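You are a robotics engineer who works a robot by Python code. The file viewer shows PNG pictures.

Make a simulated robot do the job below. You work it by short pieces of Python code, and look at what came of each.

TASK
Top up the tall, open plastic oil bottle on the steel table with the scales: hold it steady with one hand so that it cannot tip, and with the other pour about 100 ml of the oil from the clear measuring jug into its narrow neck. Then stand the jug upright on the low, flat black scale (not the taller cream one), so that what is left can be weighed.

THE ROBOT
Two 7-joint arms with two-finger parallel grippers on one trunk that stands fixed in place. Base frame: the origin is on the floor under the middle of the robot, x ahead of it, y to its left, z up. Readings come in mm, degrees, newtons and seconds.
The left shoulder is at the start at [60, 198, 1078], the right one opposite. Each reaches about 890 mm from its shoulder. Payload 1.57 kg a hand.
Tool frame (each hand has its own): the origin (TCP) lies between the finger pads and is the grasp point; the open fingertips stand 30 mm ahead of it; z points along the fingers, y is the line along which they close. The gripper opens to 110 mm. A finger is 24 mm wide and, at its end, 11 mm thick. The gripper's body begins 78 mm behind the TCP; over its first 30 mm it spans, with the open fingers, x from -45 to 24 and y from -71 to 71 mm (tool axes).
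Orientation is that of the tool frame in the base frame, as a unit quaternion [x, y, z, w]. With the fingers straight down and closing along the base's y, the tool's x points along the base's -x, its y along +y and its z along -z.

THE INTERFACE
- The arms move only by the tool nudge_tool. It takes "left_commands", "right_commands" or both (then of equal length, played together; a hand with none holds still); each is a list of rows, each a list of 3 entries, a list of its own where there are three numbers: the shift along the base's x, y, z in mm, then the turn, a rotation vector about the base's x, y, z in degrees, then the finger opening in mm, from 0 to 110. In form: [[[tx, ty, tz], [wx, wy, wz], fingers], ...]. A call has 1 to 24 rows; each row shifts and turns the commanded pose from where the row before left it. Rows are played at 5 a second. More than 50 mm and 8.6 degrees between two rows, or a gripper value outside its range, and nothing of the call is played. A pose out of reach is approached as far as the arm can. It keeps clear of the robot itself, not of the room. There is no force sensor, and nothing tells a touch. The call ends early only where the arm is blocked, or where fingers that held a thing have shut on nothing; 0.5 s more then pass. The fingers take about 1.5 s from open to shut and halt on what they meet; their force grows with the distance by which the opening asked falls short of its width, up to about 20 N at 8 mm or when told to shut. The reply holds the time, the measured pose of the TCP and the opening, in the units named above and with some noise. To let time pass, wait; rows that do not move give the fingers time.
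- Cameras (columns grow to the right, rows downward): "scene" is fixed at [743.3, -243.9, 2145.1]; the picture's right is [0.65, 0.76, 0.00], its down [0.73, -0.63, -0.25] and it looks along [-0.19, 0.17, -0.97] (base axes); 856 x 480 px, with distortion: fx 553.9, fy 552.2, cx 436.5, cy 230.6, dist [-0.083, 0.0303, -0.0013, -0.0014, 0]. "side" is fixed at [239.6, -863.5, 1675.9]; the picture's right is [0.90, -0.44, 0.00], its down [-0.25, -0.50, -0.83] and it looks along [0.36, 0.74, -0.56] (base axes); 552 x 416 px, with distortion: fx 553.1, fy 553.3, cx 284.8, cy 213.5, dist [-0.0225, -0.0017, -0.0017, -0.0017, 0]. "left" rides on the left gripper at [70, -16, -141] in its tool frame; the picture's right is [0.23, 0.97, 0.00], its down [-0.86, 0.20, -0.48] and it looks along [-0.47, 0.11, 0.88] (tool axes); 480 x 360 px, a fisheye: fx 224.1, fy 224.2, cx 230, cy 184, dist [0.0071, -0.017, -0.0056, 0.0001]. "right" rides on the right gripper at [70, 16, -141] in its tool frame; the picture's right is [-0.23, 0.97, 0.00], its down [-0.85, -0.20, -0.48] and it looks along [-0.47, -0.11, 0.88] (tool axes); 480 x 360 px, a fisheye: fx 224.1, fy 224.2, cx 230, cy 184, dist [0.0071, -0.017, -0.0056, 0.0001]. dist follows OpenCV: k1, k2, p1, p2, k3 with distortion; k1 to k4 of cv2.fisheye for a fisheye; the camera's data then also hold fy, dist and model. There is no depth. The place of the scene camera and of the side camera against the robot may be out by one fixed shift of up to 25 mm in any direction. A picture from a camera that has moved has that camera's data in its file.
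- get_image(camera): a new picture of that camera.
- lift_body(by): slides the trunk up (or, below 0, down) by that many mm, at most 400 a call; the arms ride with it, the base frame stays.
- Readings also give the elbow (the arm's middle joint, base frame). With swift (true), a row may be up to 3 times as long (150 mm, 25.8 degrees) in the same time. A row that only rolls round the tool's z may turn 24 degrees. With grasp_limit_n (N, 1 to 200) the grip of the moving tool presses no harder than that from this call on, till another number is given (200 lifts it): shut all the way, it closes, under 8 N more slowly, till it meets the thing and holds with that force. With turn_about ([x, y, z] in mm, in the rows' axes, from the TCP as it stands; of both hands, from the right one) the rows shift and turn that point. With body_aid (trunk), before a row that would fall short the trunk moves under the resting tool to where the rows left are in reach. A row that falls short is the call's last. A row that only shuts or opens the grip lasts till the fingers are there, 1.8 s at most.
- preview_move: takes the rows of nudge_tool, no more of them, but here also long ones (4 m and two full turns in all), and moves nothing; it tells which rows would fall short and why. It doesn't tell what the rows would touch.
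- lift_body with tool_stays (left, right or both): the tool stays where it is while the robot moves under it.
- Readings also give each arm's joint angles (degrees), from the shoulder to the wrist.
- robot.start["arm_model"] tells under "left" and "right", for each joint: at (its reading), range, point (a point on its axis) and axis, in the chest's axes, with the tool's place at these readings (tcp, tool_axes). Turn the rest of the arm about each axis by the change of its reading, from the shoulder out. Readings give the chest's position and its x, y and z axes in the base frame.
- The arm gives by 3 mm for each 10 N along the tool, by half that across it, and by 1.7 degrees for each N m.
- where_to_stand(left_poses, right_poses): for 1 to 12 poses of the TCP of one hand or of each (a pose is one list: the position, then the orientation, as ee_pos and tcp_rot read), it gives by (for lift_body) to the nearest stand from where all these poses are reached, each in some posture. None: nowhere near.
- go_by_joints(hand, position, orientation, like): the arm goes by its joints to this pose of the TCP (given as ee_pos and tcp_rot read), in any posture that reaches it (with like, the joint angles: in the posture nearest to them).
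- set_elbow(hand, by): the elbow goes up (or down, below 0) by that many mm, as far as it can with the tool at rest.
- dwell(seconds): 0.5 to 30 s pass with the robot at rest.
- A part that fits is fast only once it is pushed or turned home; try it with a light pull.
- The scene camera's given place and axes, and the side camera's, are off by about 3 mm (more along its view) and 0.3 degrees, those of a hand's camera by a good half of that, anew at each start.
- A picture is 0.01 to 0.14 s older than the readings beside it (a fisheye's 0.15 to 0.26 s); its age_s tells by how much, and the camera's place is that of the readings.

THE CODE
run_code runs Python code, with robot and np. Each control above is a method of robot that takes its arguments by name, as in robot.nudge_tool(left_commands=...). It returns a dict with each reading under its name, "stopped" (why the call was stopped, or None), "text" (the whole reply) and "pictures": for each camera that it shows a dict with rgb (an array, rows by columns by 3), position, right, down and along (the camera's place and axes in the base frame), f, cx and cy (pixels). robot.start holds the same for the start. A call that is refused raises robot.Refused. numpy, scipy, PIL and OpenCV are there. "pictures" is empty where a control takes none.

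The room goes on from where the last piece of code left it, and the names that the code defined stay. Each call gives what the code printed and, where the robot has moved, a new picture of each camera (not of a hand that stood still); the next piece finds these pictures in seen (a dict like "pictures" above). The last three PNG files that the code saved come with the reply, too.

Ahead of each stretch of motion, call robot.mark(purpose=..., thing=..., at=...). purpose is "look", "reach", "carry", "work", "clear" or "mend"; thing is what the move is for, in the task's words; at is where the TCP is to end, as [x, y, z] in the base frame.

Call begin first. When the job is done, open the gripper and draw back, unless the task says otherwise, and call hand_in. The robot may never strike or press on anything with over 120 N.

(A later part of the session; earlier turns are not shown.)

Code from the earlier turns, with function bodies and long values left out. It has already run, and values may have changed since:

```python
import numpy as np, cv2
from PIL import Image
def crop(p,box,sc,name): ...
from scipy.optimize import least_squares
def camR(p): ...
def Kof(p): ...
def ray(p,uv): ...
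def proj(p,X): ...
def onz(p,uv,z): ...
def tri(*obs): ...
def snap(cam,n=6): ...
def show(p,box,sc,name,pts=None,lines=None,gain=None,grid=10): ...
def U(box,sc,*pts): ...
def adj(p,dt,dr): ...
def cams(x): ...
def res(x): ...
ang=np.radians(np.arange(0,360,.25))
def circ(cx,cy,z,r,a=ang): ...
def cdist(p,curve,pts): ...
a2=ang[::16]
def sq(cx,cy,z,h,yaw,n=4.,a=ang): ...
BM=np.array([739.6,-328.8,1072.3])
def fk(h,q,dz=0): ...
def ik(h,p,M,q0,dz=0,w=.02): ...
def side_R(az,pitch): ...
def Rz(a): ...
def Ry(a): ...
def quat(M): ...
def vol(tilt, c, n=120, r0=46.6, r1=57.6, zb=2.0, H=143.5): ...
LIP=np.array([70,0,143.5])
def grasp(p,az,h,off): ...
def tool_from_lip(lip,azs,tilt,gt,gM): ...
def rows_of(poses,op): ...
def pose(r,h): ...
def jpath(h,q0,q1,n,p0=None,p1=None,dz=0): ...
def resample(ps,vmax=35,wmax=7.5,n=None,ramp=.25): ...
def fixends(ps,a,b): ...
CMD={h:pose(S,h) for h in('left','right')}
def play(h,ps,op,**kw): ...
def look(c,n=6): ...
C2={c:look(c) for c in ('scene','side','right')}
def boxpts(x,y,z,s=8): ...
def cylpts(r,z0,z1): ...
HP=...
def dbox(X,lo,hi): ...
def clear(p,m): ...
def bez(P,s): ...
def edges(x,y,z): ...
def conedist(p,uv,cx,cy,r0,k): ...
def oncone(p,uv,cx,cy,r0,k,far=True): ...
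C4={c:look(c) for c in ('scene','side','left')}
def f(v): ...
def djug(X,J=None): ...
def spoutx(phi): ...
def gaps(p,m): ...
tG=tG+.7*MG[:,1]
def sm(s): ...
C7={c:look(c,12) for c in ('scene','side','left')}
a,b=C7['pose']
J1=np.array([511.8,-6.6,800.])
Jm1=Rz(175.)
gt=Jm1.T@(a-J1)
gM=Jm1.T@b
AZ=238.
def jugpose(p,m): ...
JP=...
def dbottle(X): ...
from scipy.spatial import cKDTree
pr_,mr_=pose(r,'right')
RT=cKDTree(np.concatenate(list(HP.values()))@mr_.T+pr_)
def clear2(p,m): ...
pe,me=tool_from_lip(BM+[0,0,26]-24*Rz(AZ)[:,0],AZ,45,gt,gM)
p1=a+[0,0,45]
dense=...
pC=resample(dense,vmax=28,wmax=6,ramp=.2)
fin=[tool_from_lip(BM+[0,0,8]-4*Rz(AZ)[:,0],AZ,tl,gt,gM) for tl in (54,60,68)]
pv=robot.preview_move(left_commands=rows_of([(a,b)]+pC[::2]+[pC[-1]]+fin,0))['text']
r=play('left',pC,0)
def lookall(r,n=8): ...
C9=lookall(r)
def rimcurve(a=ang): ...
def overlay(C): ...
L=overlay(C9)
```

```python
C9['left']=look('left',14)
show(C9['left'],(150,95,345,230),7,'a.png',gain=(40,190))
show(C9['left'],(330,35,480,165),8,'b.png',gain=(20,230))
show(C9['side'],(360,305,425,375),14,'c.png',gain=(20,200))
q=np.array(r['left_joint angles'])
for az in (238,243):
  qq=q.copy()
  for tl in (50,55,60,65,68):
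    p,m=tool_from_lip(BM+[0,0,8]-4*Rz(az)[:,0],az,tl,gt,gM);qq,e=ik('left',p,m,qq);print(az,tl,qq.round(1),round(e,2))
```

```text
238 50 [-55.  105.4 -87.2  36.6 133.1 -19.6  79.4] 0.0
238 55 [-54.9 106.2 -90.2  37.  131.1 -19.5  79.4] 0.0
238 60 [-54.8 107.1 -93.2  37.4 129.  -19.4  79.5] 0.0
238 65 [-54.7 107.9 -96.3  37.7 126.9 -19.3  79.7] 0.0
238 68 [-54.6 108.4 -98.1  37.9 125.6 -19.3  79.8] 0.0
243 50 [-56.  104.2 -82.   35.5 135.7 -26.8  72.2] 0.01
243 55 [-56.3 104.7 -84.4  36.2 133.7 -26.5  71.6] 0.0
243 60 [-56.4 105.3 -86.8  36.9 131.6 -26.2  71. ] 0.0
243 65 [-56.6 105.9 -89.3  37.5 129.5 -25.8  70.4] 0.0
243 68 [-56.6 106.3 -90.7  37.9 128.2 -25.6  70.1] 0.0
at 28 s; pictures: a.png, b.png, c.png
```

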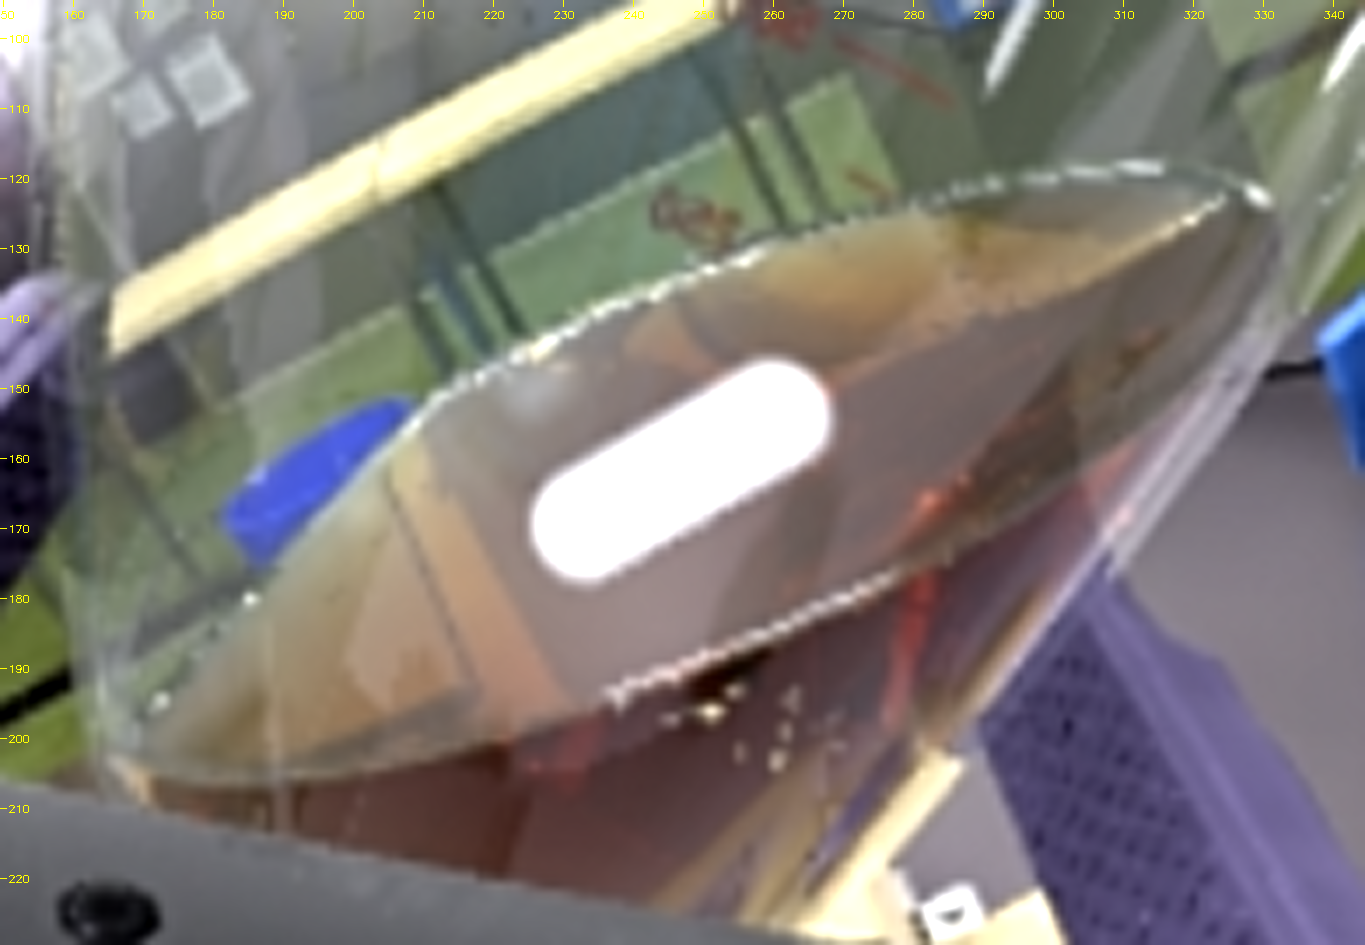

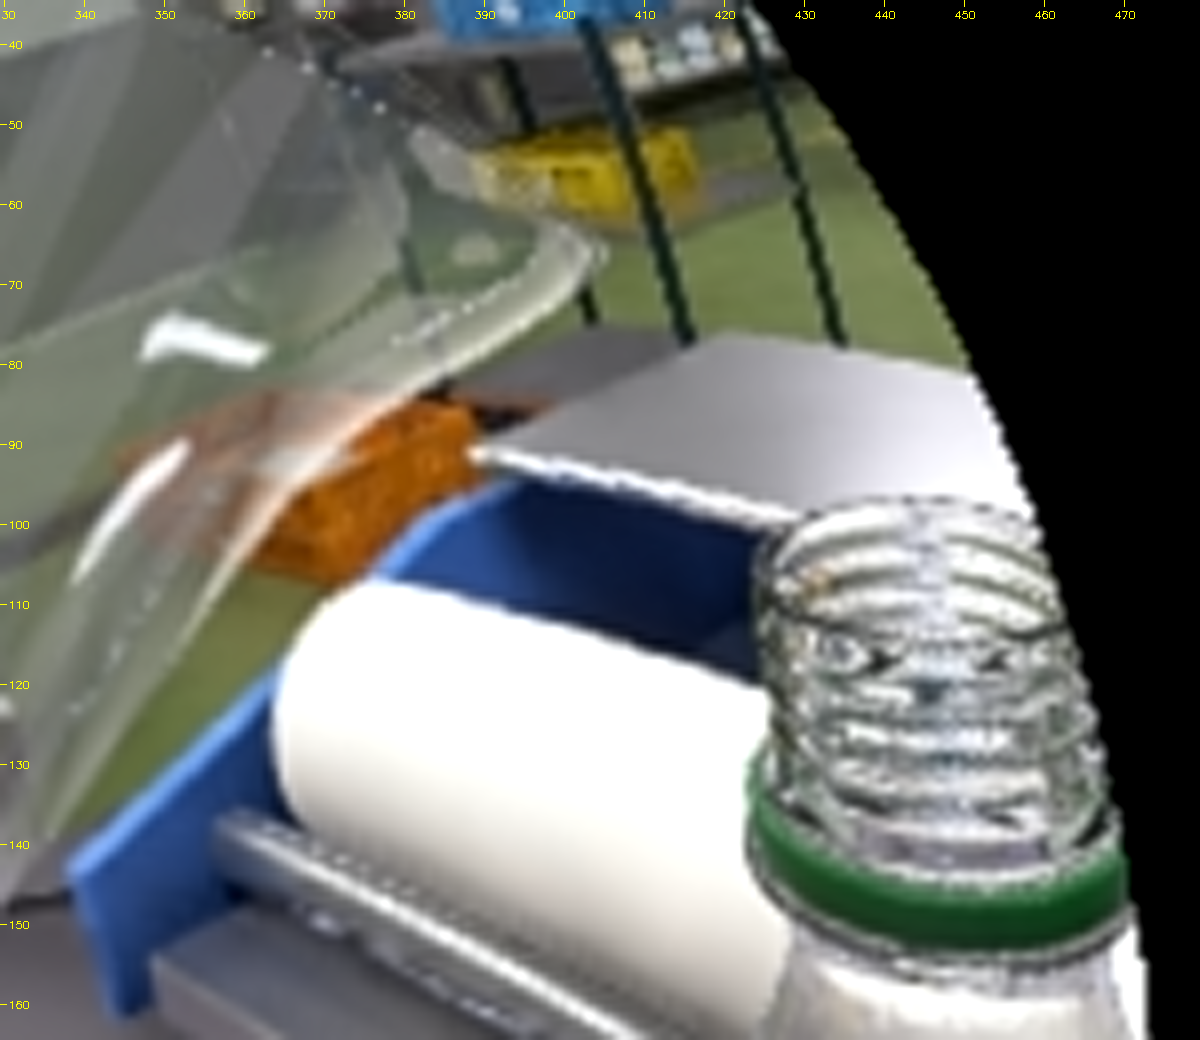

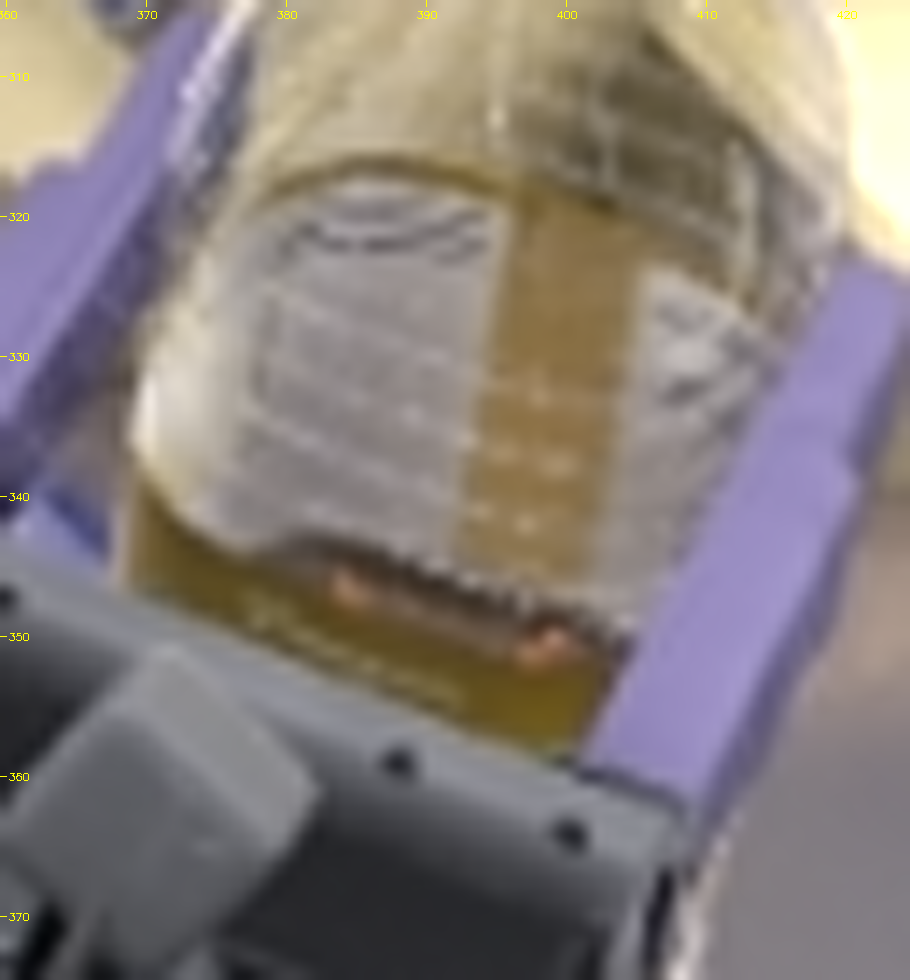

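```python
RI0,KI,ZB=47.3,.07,2.1
def volp(n,c,N=600):
    z=ZB+(np.arange(N)+.5)*(143.7-ZB)/N; rr=RI0+KI*z; s=max(np.hypot(n[0],n[1]),1e-3)
    x0=np.clip((z*n[2]-c)/s/rr,-1,1)
    return np.sum(rr*rr*(np.arccos(x0)-x0*np.sqrt(1-x0*x0)))*(143.7-ZB)/N/1000
from scipy.optimize import brentq
def cfor(n,V): return brentq(lambda c:volp(n,c)-V,-80,160)
def oilcurve(n,c,a=ang):
    g=n[0]*np.cos(a)+n[1]*np.sin(a); z=(c-g*RI0)/(n[2]+g*KI); rr=RI0+KI*z
    X=np.c_[rr*np.cos(a),rr*np.sin(a),z]; lo=z<ZB
    if lo.any():
        s=np.hypot(n[0],n[1]); e=np.array([n[0],n[1]])/s; d=(c-ZB*n[2])/s
        xy=(RI0+KI*ZB)*np.c_[np.cos(a[lo]),np.sin(a[lo])]; xy=xy+np.outer(d-xy@e,e); X[lo]=np.c_[xy,np.full(lo.sum(),ZB)]
    return X
UPZ=np.array([0,0,1.]); GH={V:cfor(UPZ,V) for V in (250,375,500,625,750,875,1000)};print(GH)
def to_frame(p,o,Jm):
    q=dict(p); q['position']=Jm.T@(p['position']-o)
    for k in ('right','down','along'): q[k]=Jm.T@p[k]
    return q
cj0=to_frame(C7['left'],*jugpose(*C7['pose']))
m7=((240,10),7);o7=((145,105),7);o9=((150,95),7);s9=((330,35),8)
marks={875:U(*m7,(385,344),(464,381)),750:U(*m7,(285,419),(390,470)),500:U(*m7,(205,632),(326,696)),375:U(*m7,(218,762),(262,788)),250:U(*m7,(140,846),(220,893)),625:U(*m7,(300,551),(342,574)),1000:U(*m7,(440,246),(500,273))}
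oil7=U(*o7,(450,107),(350,122),(250,162),(180,213),(130,280),(595,119),(638,126),(750,163),(850,225),(950,300),(1020,400),(1050,510),(423,723),(507,751),(600,769),(775,751),(880,733),(950,700),(250,615),(330,675))
sil7=np.r_[U(*o7,(63,150),(72,300),(88,450),(105,600),(1040,660),(900,825),(1200,425)),U(*m7,(700,825),(790,700))]
rim7=U(*m7,(655,122),(740,155),(805,185),(830,198),(860,213),(715,58),(800,113),(900,175))
oil9=U(*o9,(480,375),(560,335),(640,297),(740,258),(830,227),(915,205),(990,185),(1130,166),(1230,183),(1265,200),(870,585),(770,630),(690,665),(615,695),(450,752),(300,782),(200,783),(400,432),(330,505),(250,600),(162,701))
def upj(C,cj): return camR(cj).T@(camR(C['left'])@UPZ)
def tang(cj,uv):
    d=ray(cj,uv);s=np.linspace(50,300,1001);X=cj['position']+d[:,None]*s[None,:,None];return (np.hypot(X[...,0],X[...,1])-(49.4+.07*X[...,2])).min(1)
def f(v):
    cj=adj(cj0,v[:3],v[3:6]); n7=upj(C7,cj);n9=upj(C9,cj)
    r=[cdist(cj,circ(0,0,GH[V],49.4+.07*GH[V]),uv)*2 for V,uv in marks.items()]
    r+=[cdist(cj,oilcurve(n7,v[6]),oil7),cdist(cj,oilcurve(n9,v[7]),oil9),tang(cj,sil7)*1.5,cdist(cj,rimcurve(),rim7)*.5,v[:3]/3,v[3:6]/.5]
    return np.concatenate(r)
s=least_squares(f,[0,0,0,0,0,0,36,24.],diff_step=None,x_scale=1.);print(s.x,s.fun.round(1))
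CJ=adj(cj0,s.x[:3],s.x[3:6]); n7=upj(C7,CJ);n9=upj(C9,CJ)
print(n7,n9,'V upright',volp(n7,s.x[6]),'V tilted',volp(n9,s.x[7]))
def cjimg(C):
    q=dict(CJ);q['rgb']=C['left']['rgb'];q['f32']=C['left']['f32'];return q
show(cjimg(C9),(150,95,345,230),7,'a.png',gain=(40,190),lines=[oilcurve(n9,s.x[7],a2)])
# spout underside profile in the jug's x-z plane
d=ray(CJ,U(*s9,(606,252),(578,295),(500,345),(420,392),(340,440),(280,510),(200,625),(575,225)));o=CJ['position'];print(o+d*(-o[1]/d[:,1])[:,None])
# neck as the hand camera sees it
ring=U(*s9,(748,800),(752,850),(790,900),(870,937),(970,950),(1060,938),(1120,900))
top=U(*s9,(755,570),(790,525),(850,502),(920,496),(990,505),(1035,528))
pl=adj(C9['left'],np.zeros(3),np.zeros(3))
for rr in (17.5,18,18.5):
    s_=least_squares(lambda v:np.r_[cdist(pl,circ(v[0],v[1],v[2],rr),ring),cdist(pl,circ(v[0],v[1],v[3],v[4]),top)],[740,-329,1052,1072,15.5]);print(rr,s_.x,np.std(s_.fun))
```

```text
{250: 35.73677605832329, 375: 51.50513363292621, 500: 66.43816840671927, 625: 81.00412865029853, 750: 94.927951968989, 875: 108.37185844568594, 1000: 121.35902890625232}
[ 1.394 -0.923 -0.685  1.13  -0.328 -0.07  35.327 22.894] [ 1.6  1.4  0.4  0.9 -0.3 -0.8 -1.3 -1.5 -1.8 -2.3  0.2  0.4  1.2  1.3 -0.5 -0.3  0.1  0.1 -0.3 -0.2 -0.4 -0.4  0.7 -0.1  0.  -0.3 -0.8 -0.8 -0.8  1.7  0.2
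 -0.5  0.  -0.4  1.2  1.1  0.7  0.5  0.2  0.2 -0.5 -1.6 -1.7 -2.2  1.5  1.6  1.2  0.7 -0.6 -1.3 -1.3  1.2  1.1  1.9  2.3  1.8  1.9  1.4  1.2  2.4  1.7  0.3
 -1.8 -1.1 -0.2 -0.5 -0.5 -0.4 -0.3 -0.3 -0.7 -0.5  0.5 -0.3 -0.2  2.3 -0.7 -0.1]
[-0.006 -0.02   1.   ] [-0.71  -0.013  0.704] V upright 246.7696994962509 V tilted 244.35829181688652
[[ 72.486   0.    142.934]
 [ 71.992   0.    139.021]
 [ 68.634   0.    132.632]
 [ 65.154   0.    126.536]
 [ 61.765   0.    120.508]
 [ 60.343  -0.    113.911]
 [ 59.26   -0.    103.63 ]
 [ 69.743   0.    143.236]]
17.5 [ 738.411 -323.269 1054.075 1073.19    13.63 ] 0.20816467639439726
18 [ 740.5   -326.271 1052.169 1071.83    14.019] 0.20816467644415962
18.5 [ 742.589 -329.273 1050.262 1070.469   14.409] 0.20816467643173872
at 28 s; pictures: a.png
```

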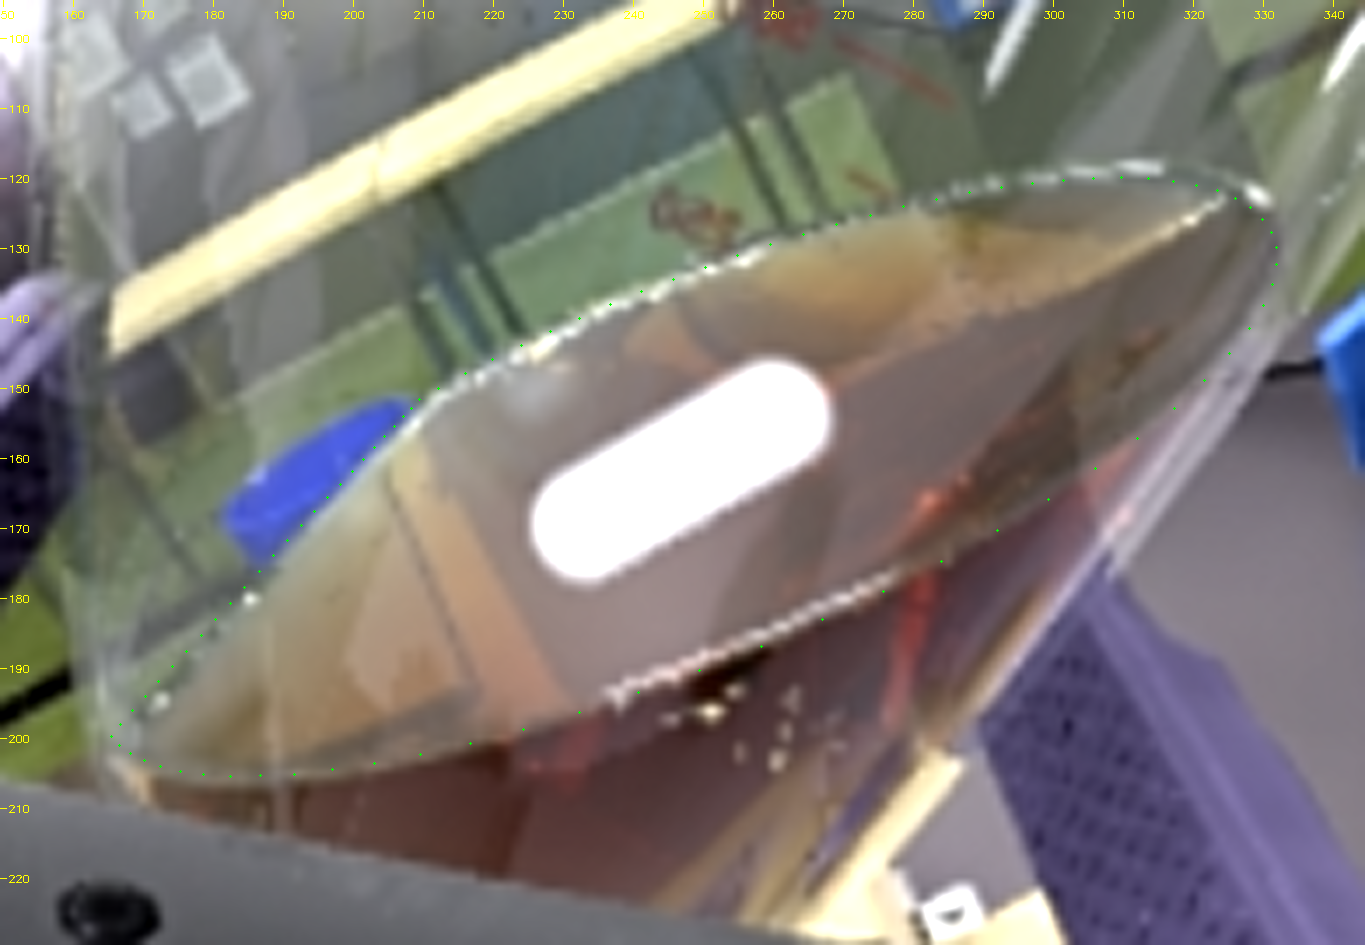

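```python
def rel(C,ring,rr=18.3):
    pl=C['left']
    s_=least_squares(lambda v:cdist(pl,circ(v[0],v[1],v[2],rr),ring),[740,-329,1052]); N=s_.x+[0,0,20]
    Lw=pl['position']+camR(pl).T@camR(CJ)@(np.array([70.5,0,143.3])-CJ['position'])
    return Rz(AZ).T@(Lw-N)
o,Jm=jugpose(*C9['pose'])
print('hand cam (along, side, up)',rel(C9,ring),'model',Rz(AZ).T@(o+Jm@LIP-BM),'commanded',[-24,0,26])
AZ0=AZ;AZ=240.
lip0=BM+[0,0,26]-24*Rz(AZ0)[:,0]
lip1=BM+Rz(AZ)@[-6,-1,9.5]
dense=[tool_from_lip(bez([lip0,lip1+[0,0,7]-4*Rz(AZ)[:,0],lip1],s),AZ0+(AZ-AZ0)*s,45+11*s,gt,gM) for s in np.linspace(0,1,21)]
ps=resample(dense,vmax=8,wmax=1.8,ramp=.35)
pv=robot.preview_move(left_commands=rows_of(ps+[tool_from_lip(lip1,AZ,69,gt,gM)],0))['text'];print(len(ps),pv)
if 'every row' in pv and abs(rel(C9,ring)[2]-25)<3:
    robot.mark(purpose='work',thing='measuring jug',at=[float(x) for x in ps[-1][0]])
    r=play('left',ps,0)
    C10=lookall(r)
    L=overlay(C10)
    show(C10['left'],(320,25,470,155),8,'a.png',gain=(20,230))
    A=show(C10['side'],(372,240,432,300),12,'b.png',lines=L);B=show(C10['scene'],(382,362,442,422),12,'b.png',lines=L)
    A2=show(C10['side'],(372,240,432,300),12,'b.png');B2=show(C10['scene'],(382,362,442,422),12,'b.png')
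    Image.fromarray(np.vstack([np.hstack([A,B]),np.hstack([A2,B2])])).save('b.png')
    show(C10['right'],(120,0,260,100),8,'c.png',lines=L)
    o,Jm=jugpose(*C10['pose']);print('model',Rz(AZ).T@(o+Jm@LIP-BM),upj(C10,CJ))
```

```text
hand cam (along, side, up) [-21.569   1.379  26.365] model [-24.253   0.993  25.26 ] commanded [-24, 0, 26]
11 every row is in reach
t 30.8 left [ 796.9 -204.4 1072. ] err [-0.524  0.066  0.103] [-0.276  0.23  -0.528] open 106.9 q [-57.9, 106.1, -89.8, 41.5, 130.2, -19.6, 80.1] elbow [248.4, -48.6, 1078.8] chest [2.4, -2.2, 1078.5]
model [-5.763 -2.68  10.4  ] [-0.829 -0.009  0.559]
at 32 s; pictures: scene, left, side, a.png, b.png, c.png
```

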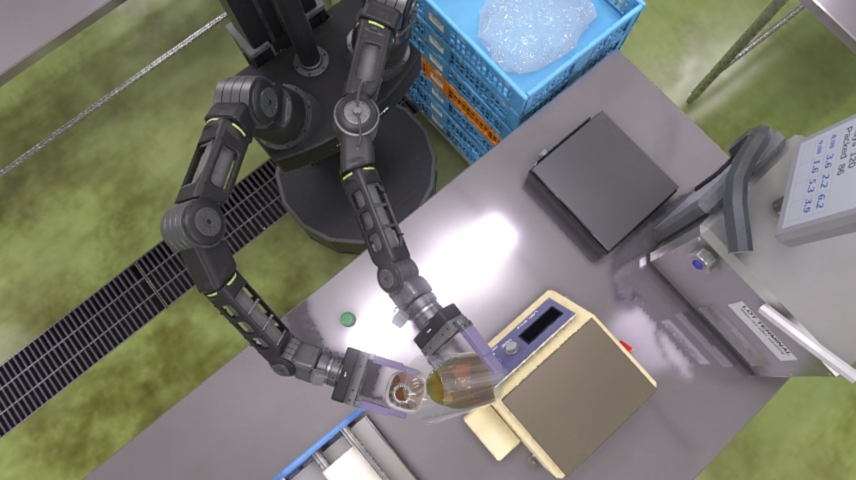

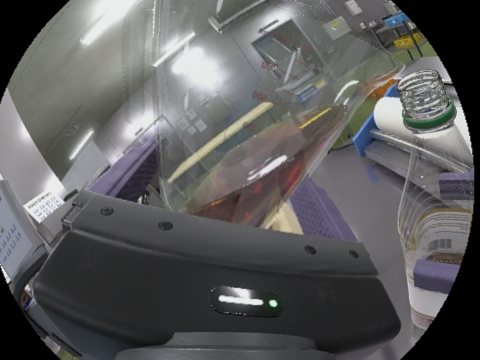

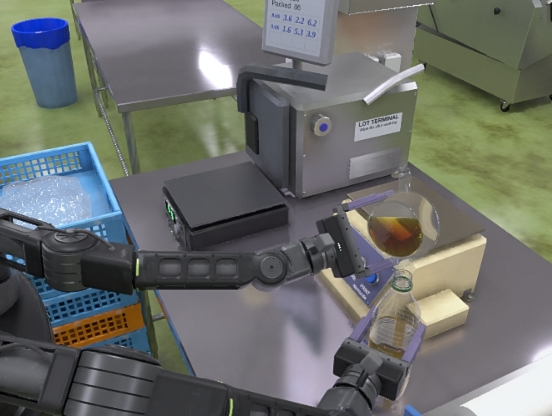

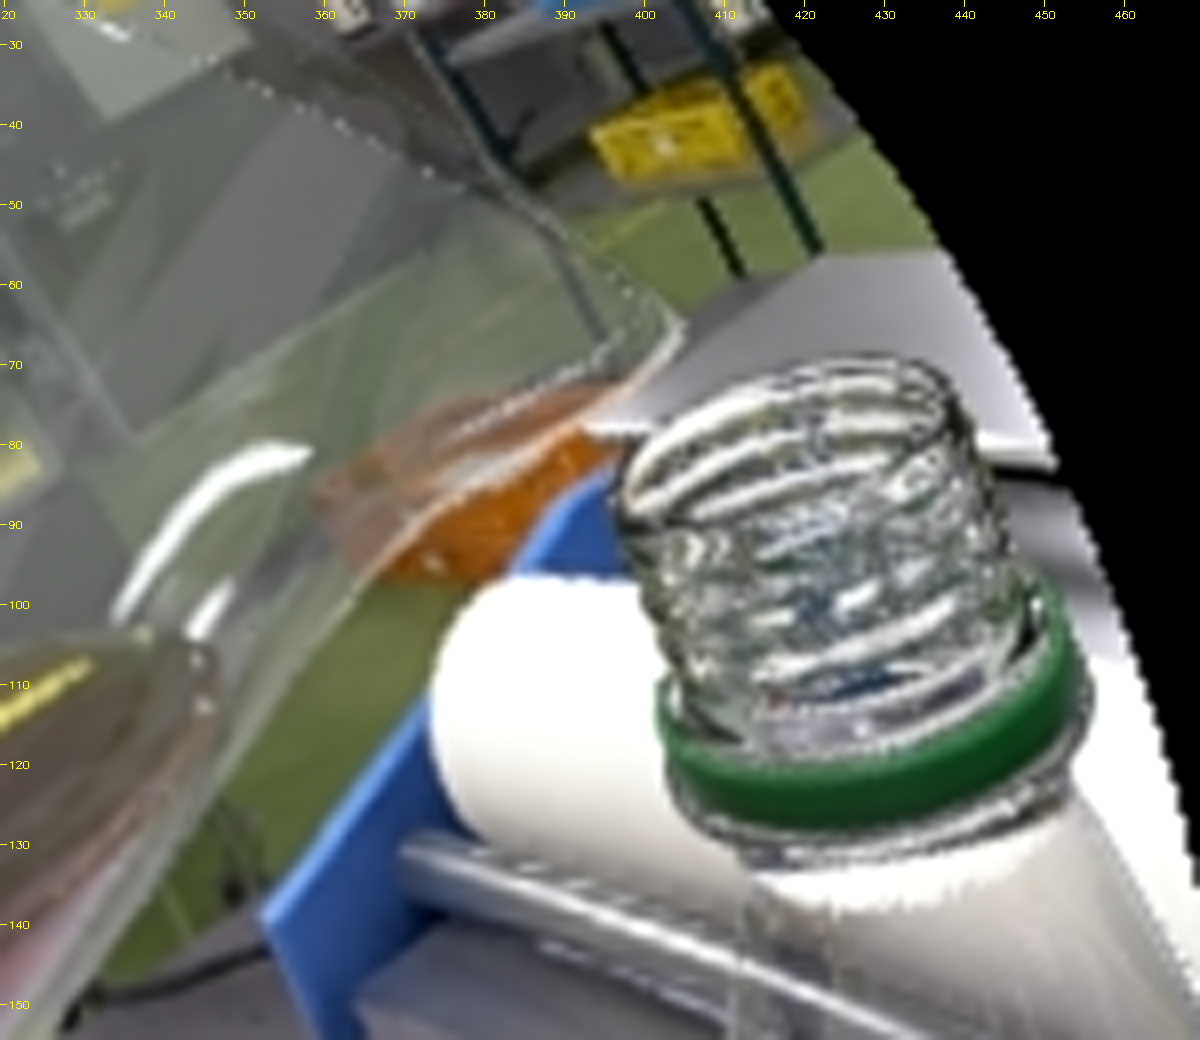

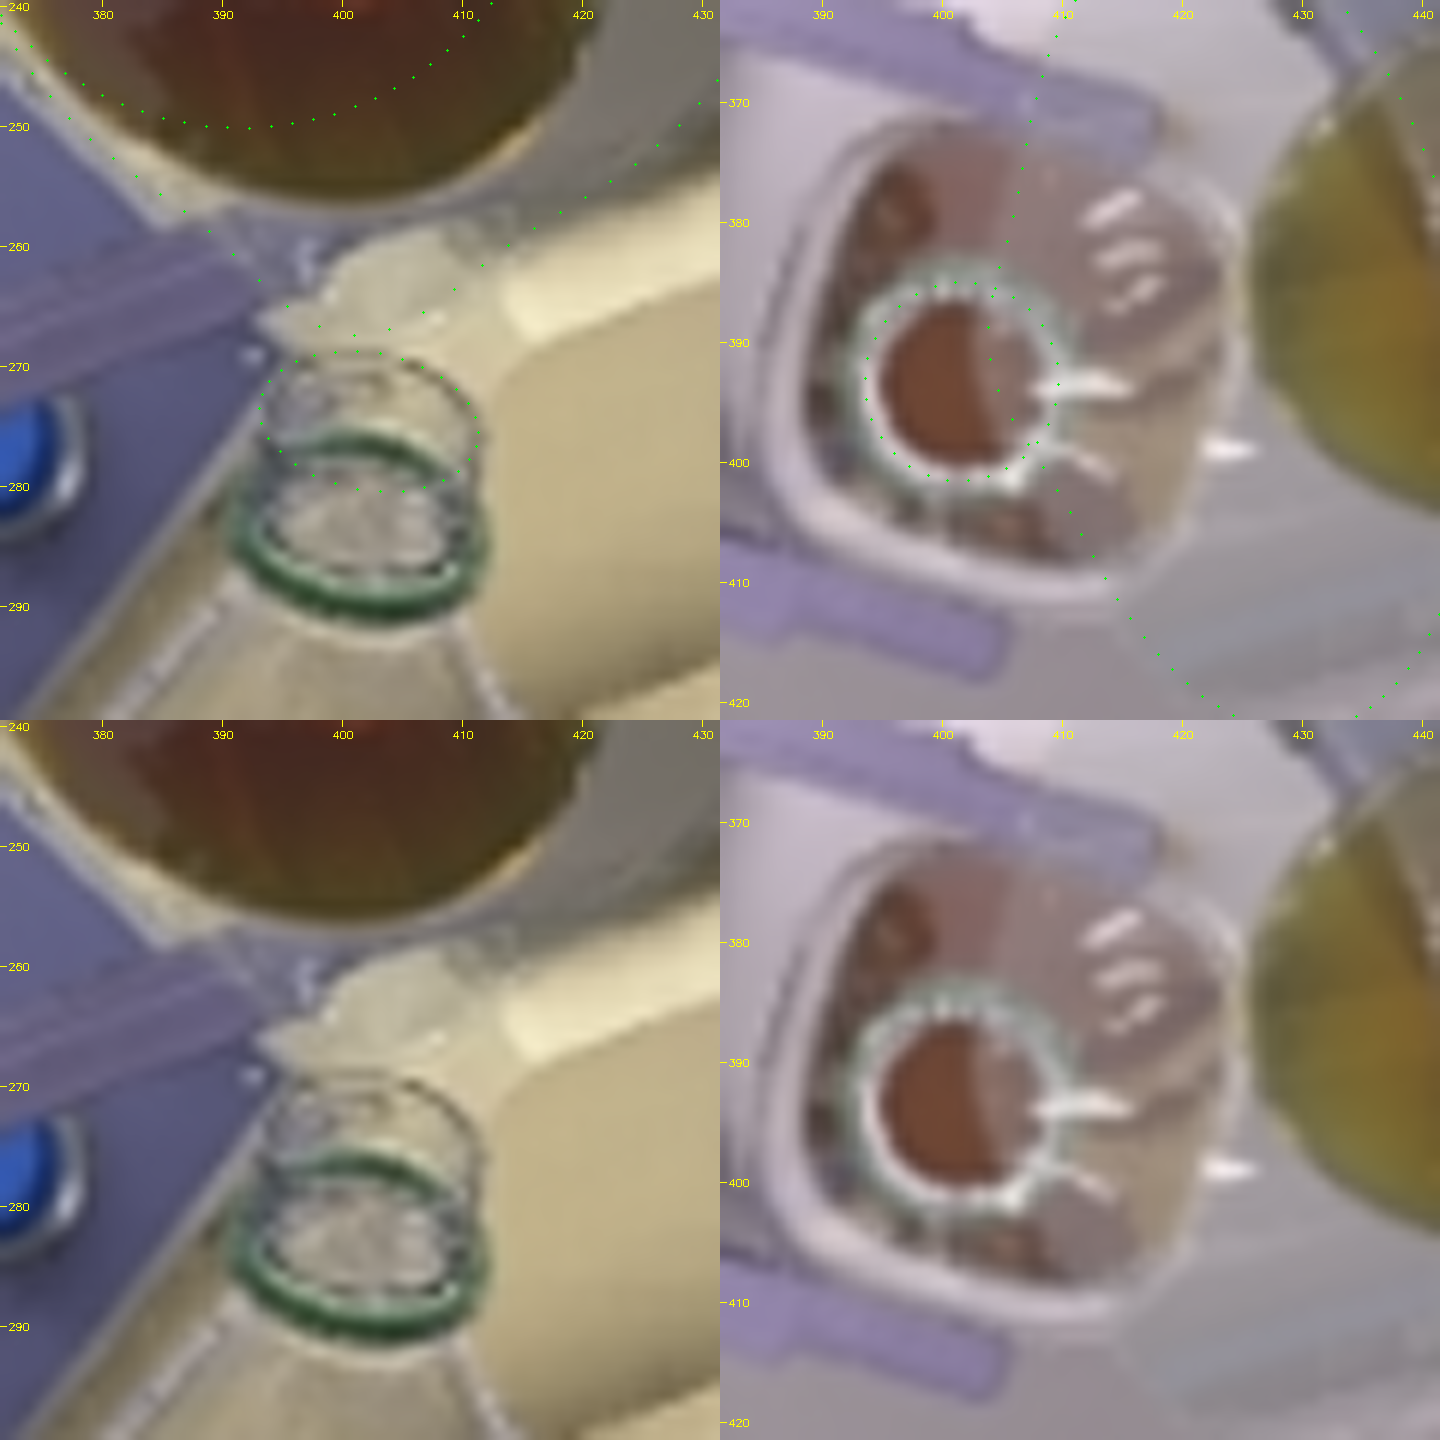

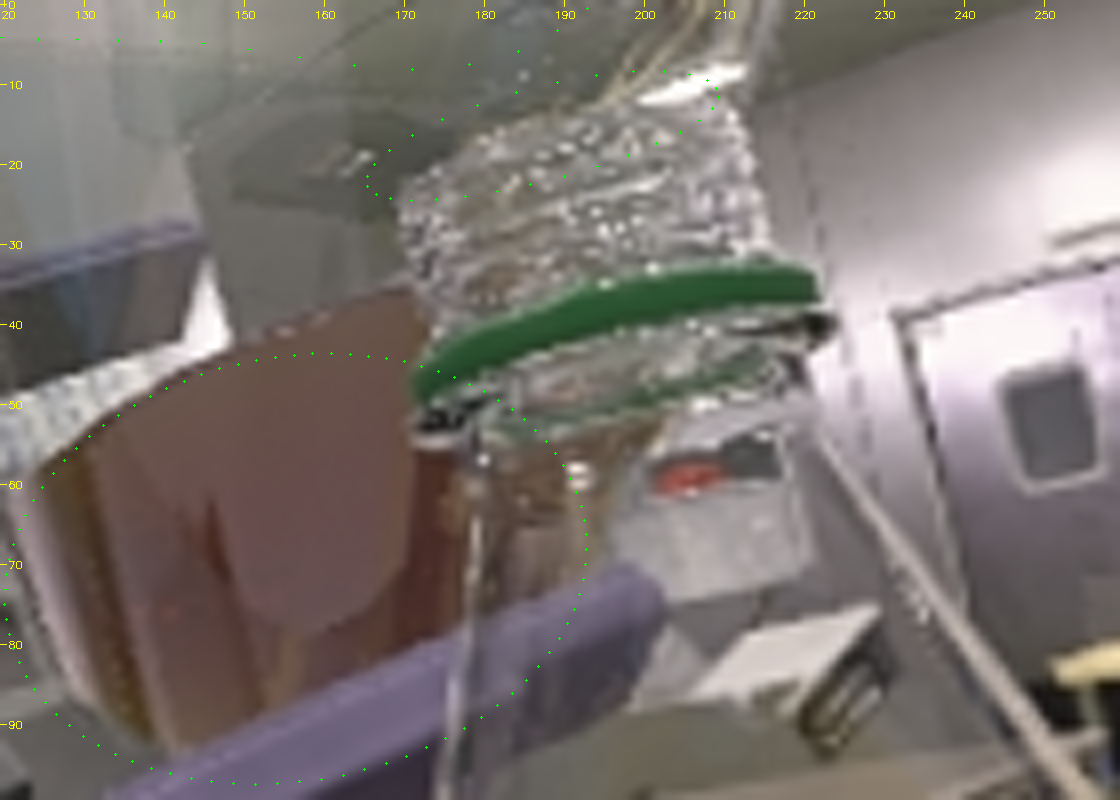

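```python
s10=((320,25),8)
ring10=U(*s10,(660,740),(690,795),(760,827),(850,828),(950,800),(1040,750),(1083,685))
print('hand cam',rel(C10,ring10),rel(C10,ring10,17.5))
# ring from the two hand cameras together
rr_=((120,0),8)
ringR=U(*rr_,(416,405),(470,375),(560,340),(650,316),(740,303),(812,302))
def f(v): return np.r_[cdist(C10['left'],circ(*v),ring10),cdist(C9['left'],circ(*v),ring),cdist(C10['right'],circ(*v),ringR)]
s=least_squares(f,[741,-329,1052,18.]);print(s.x,s.fun.round(1))
L=overlay(C10)
show(C10['side'],(350,180,450,300),9,'b.png',lines=L,gain=(40,220))
show(C10['scene'],(385,340,505,430),10,'c.png',lines=L,gain=(60,200))
o,Jm=jugpose(*C10['pose']); n=upj(C10,CJ)
show(cjimg(C10),(150,50,420,230),5,'a.png',gain=(40,190),lines=[oilcurve(n,cfor(n,245),a2)])
```

```text
hand cam [-3.696  3.214  8.4  ] [-2.367  8.513  5.902]
[ 742.357 -329.408 1050.388   18.723] [-0.5  0.6 -0.  -0.1  0.2 -0.3 -0.6  0.   0.1 -0.5 -0.2  0.3  0.4  0.3  0.3  0.1  0.2  0.1 -0.4 -0.8]
at 32 s; pictures: b.png, c.png, a.png
```

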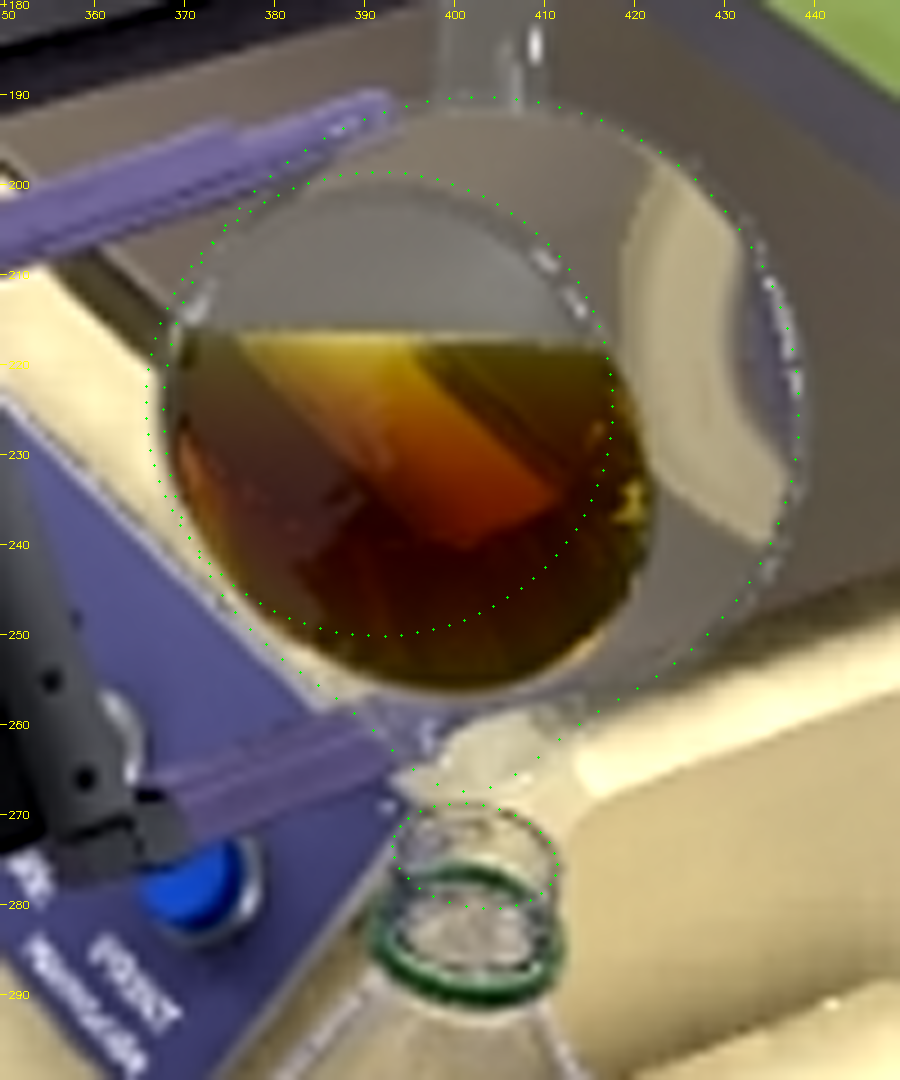

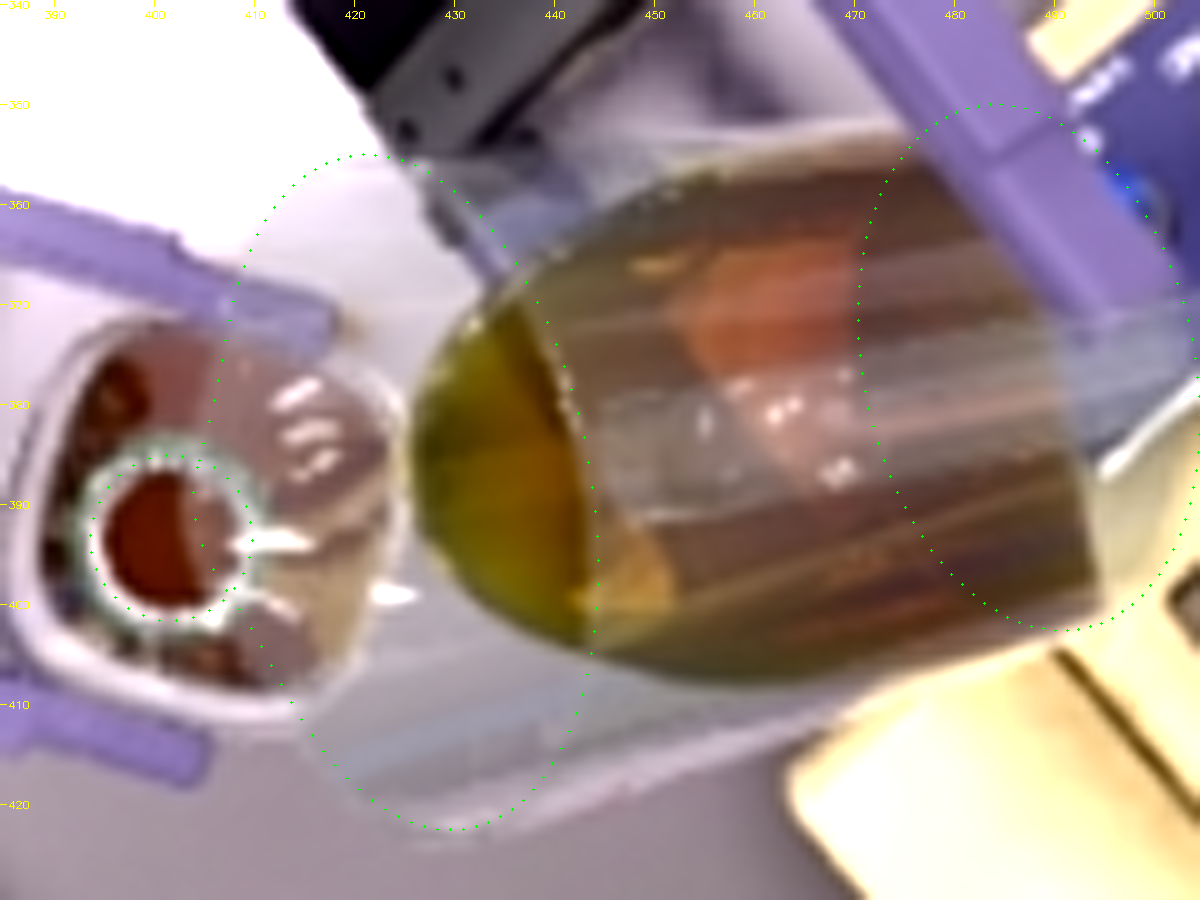

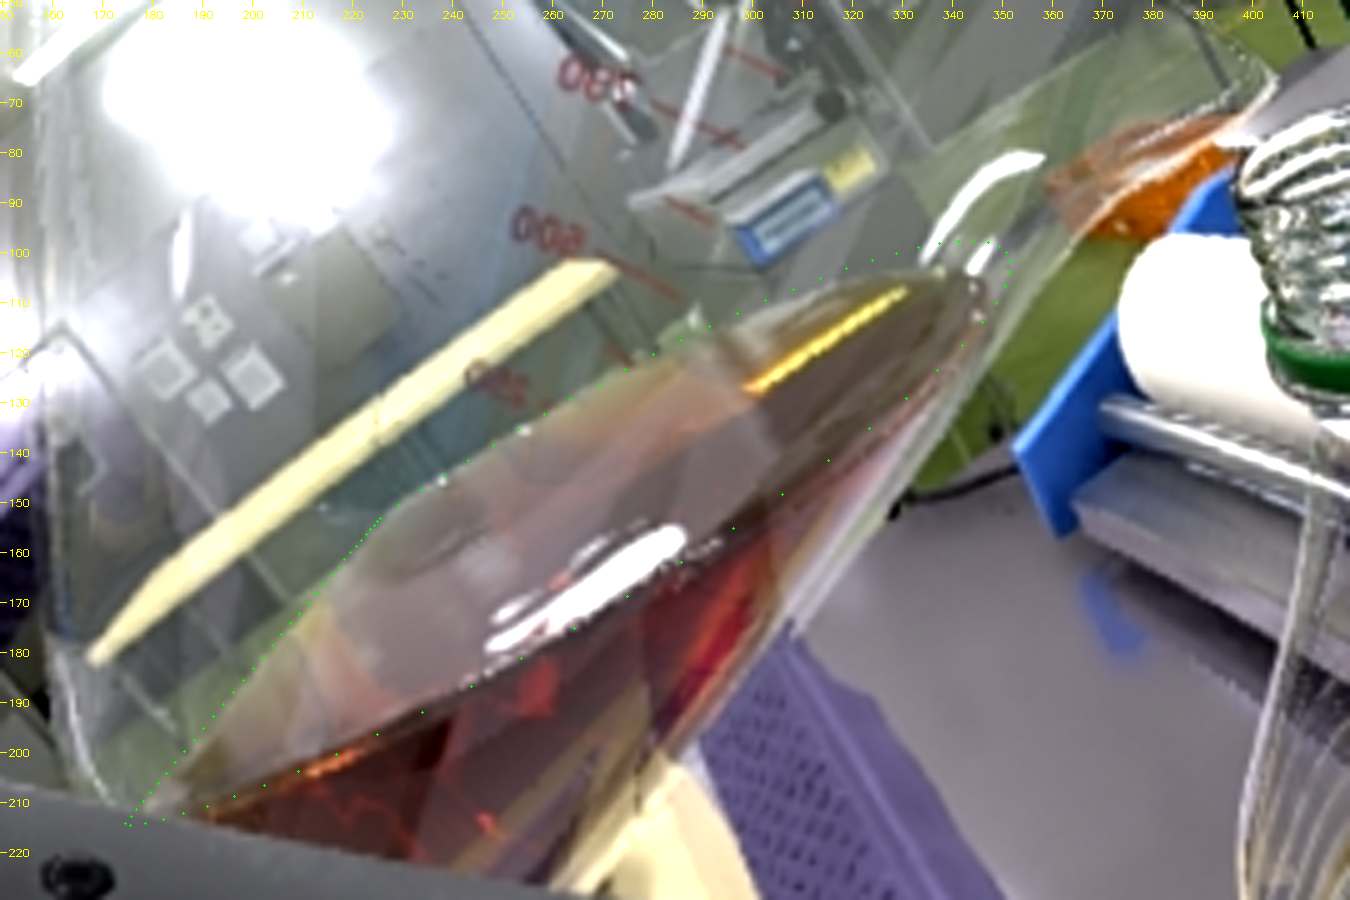

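```python
o10=((150,50),5)
oil10=U(*o10,(442,480),(524,429),(600,385),(760,315),(850,284),(938,271),(975,287),(978,317),(900,415),(800,490),(715,545),(600,615),(450,700),(330,755),(350,560),(285,640),(220,725))
def fitV(C,pts):
    n=upj(C,CJ); s=least_squares(lambda v:cdist(CJ,oilcurve(n,v[0]),pts),[cfor(n,200)]); print('tilt',np.degrees(np.arccos(n[2])),'c',s.x,'V',volp(n,s.x[0]),s.fun.round(1),'lip c',n@[69.3,0,143.5],'sill c',n@[55.7,0,120]); return volp(n,s.x[0])
fitV(C10,oil10);fitV(C9,oil9)
A=show(C9['side'],(365,325,415,365),14,'c.png',gain=(20,200));B=show(C10['side'],(365,325,415,365),14,'c.png',gain=(20,200))
Image.fromarray(np.hstack([A,B])).save('c.png')
for C in (C2,C9,C10): print(C['side']['f32'][338:350,384:390].mean((1,2)).round())
```

```text
tilt 56.02188448924892 c [13.769] V 231.36919066726898 [-0.7 -0.9 -1.1  0.3  0.9  2.6  4.6  1.5 -0.5  0.3  1.1  1.6  1.5  2.2 -0.7 -0.4  0.3] lip c 22.733910718987392 sill c 20.87768810322325
tilt 45.23067622526413 c [22.894] V 244.35828882852786 [ 1.2  1.1  0.7  0.5  0.2  0.2 -0.5 -1.6 -1.7 -2.2  1.5  1.6  1.2  0.7 -0.6 -1.3 -1.3  1.2  1.1  1.9  2.3] lip c 51.87168814734158 sill c 44.97492569138655
[119. 118. 113. 115. 119. 107.  83.  65.  69.  85.  81.  71.]
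[119. 118. 113. 115. 119. 108.  80.  65.  72.  85.  81.  71.]
[118. 117. 113. 114. 119. 108.  80.  66.  71.  84.  80.  71.]
at 32 s; pictures: c.png
```

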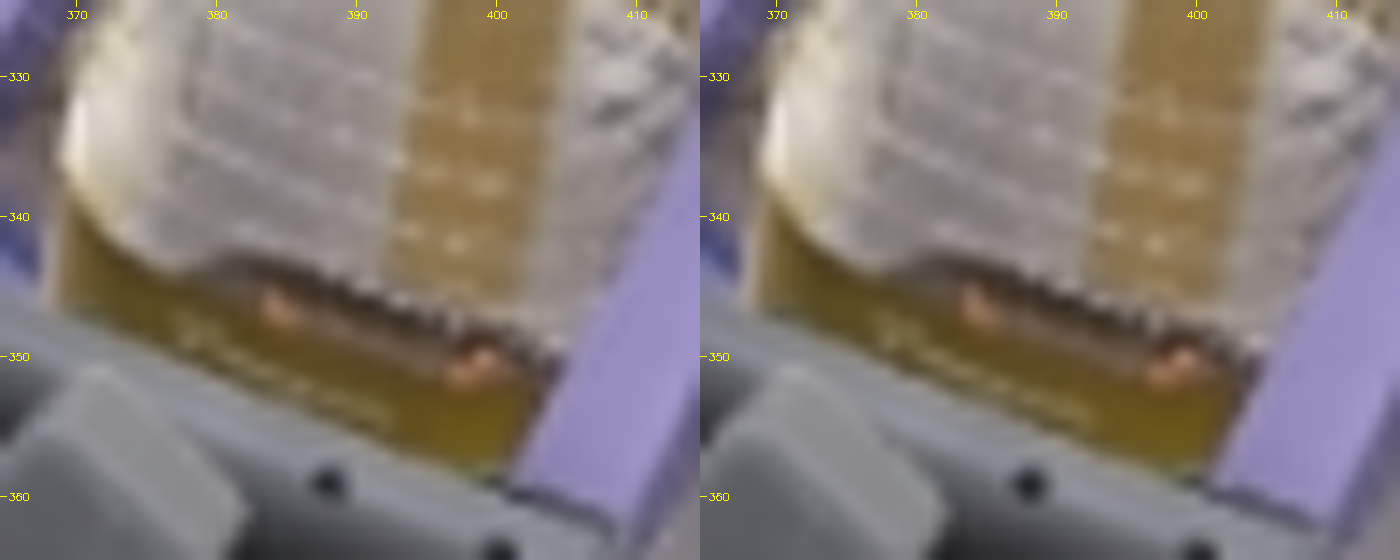

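```python
lip2=lip1+Rz(AZ)@[-1,1,-1.5]
tl=[56,56.2,56.6,57.1,57.6,58.1,58.55,58.95,59.3,59.6,59.85,60.05,60.25,60.4,60.55,60.7,60.85,61.0]
ps=[tool_from_lip(lip1+(lip2-lip1)*sm((t_-56)/3),AZ,t_,gt,gM) for t_ in tl]
robot.mark(purpose='work',thing='oil from the measuring jug into the bottle',at=[float(x) for x in tool_from_lip(lip2,AZ,66.5,gt,gM)[0]])
r=play('left',ps,0); TILT=61.
def report(r,n=2):
    C={c:look(c,n) for c in ('left','right','side','scene')}; C['pose']=pose(r,'left')
    o,Jm=jugpose(*C['pose']);nn=upj(C,CJ);print('model lip',Rz(AZ).T@(o+Jm@LIP-BM),'tilt',np.degrees(np.arccos(nn[2])))
    show(cjimg(C),(160,40,470,240),5,'a.png',gain=(30,210))
    A=show(C['side'],(362,235,432,365),8,'b.png');B=show(C['scene'],(382,362,447,427),8,'b.png');D=show(C['right'],(135,0,265,130),4,'b.png')
    Image.fromarray(np.hstack([A,np.vstack([B,D])])).save('b.png')
    print('bottle column',C['side']['f32'][330:350,384:390].mean((1,2)).round())
    return C
C11=report(r)
```

```text
t 35.6 left [ 799.6 -202.9 1080.3] err [ 0.627  0.883 -1.516] [-0.252  0.147 -0.38 ] open 106.9 q [-57.1, 106.8, -91.9, 40.8, 127.6, -20.2, 79.6] elbow [250.1, -47.0, 1074.2] chest [2.5, -2.2, 1078.5]
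model lip [-8.002 -0.767  7.15 ] tilt 61.10700741091382
bottle column [118. 116. 117. 120. 119. 115. 111. 114. 119. 117. 112. 114. 119. 108.  81.  68.  71.  84.  81.  71.]
at 36 s; pictures: scene, left, side, a.png, b.png
```

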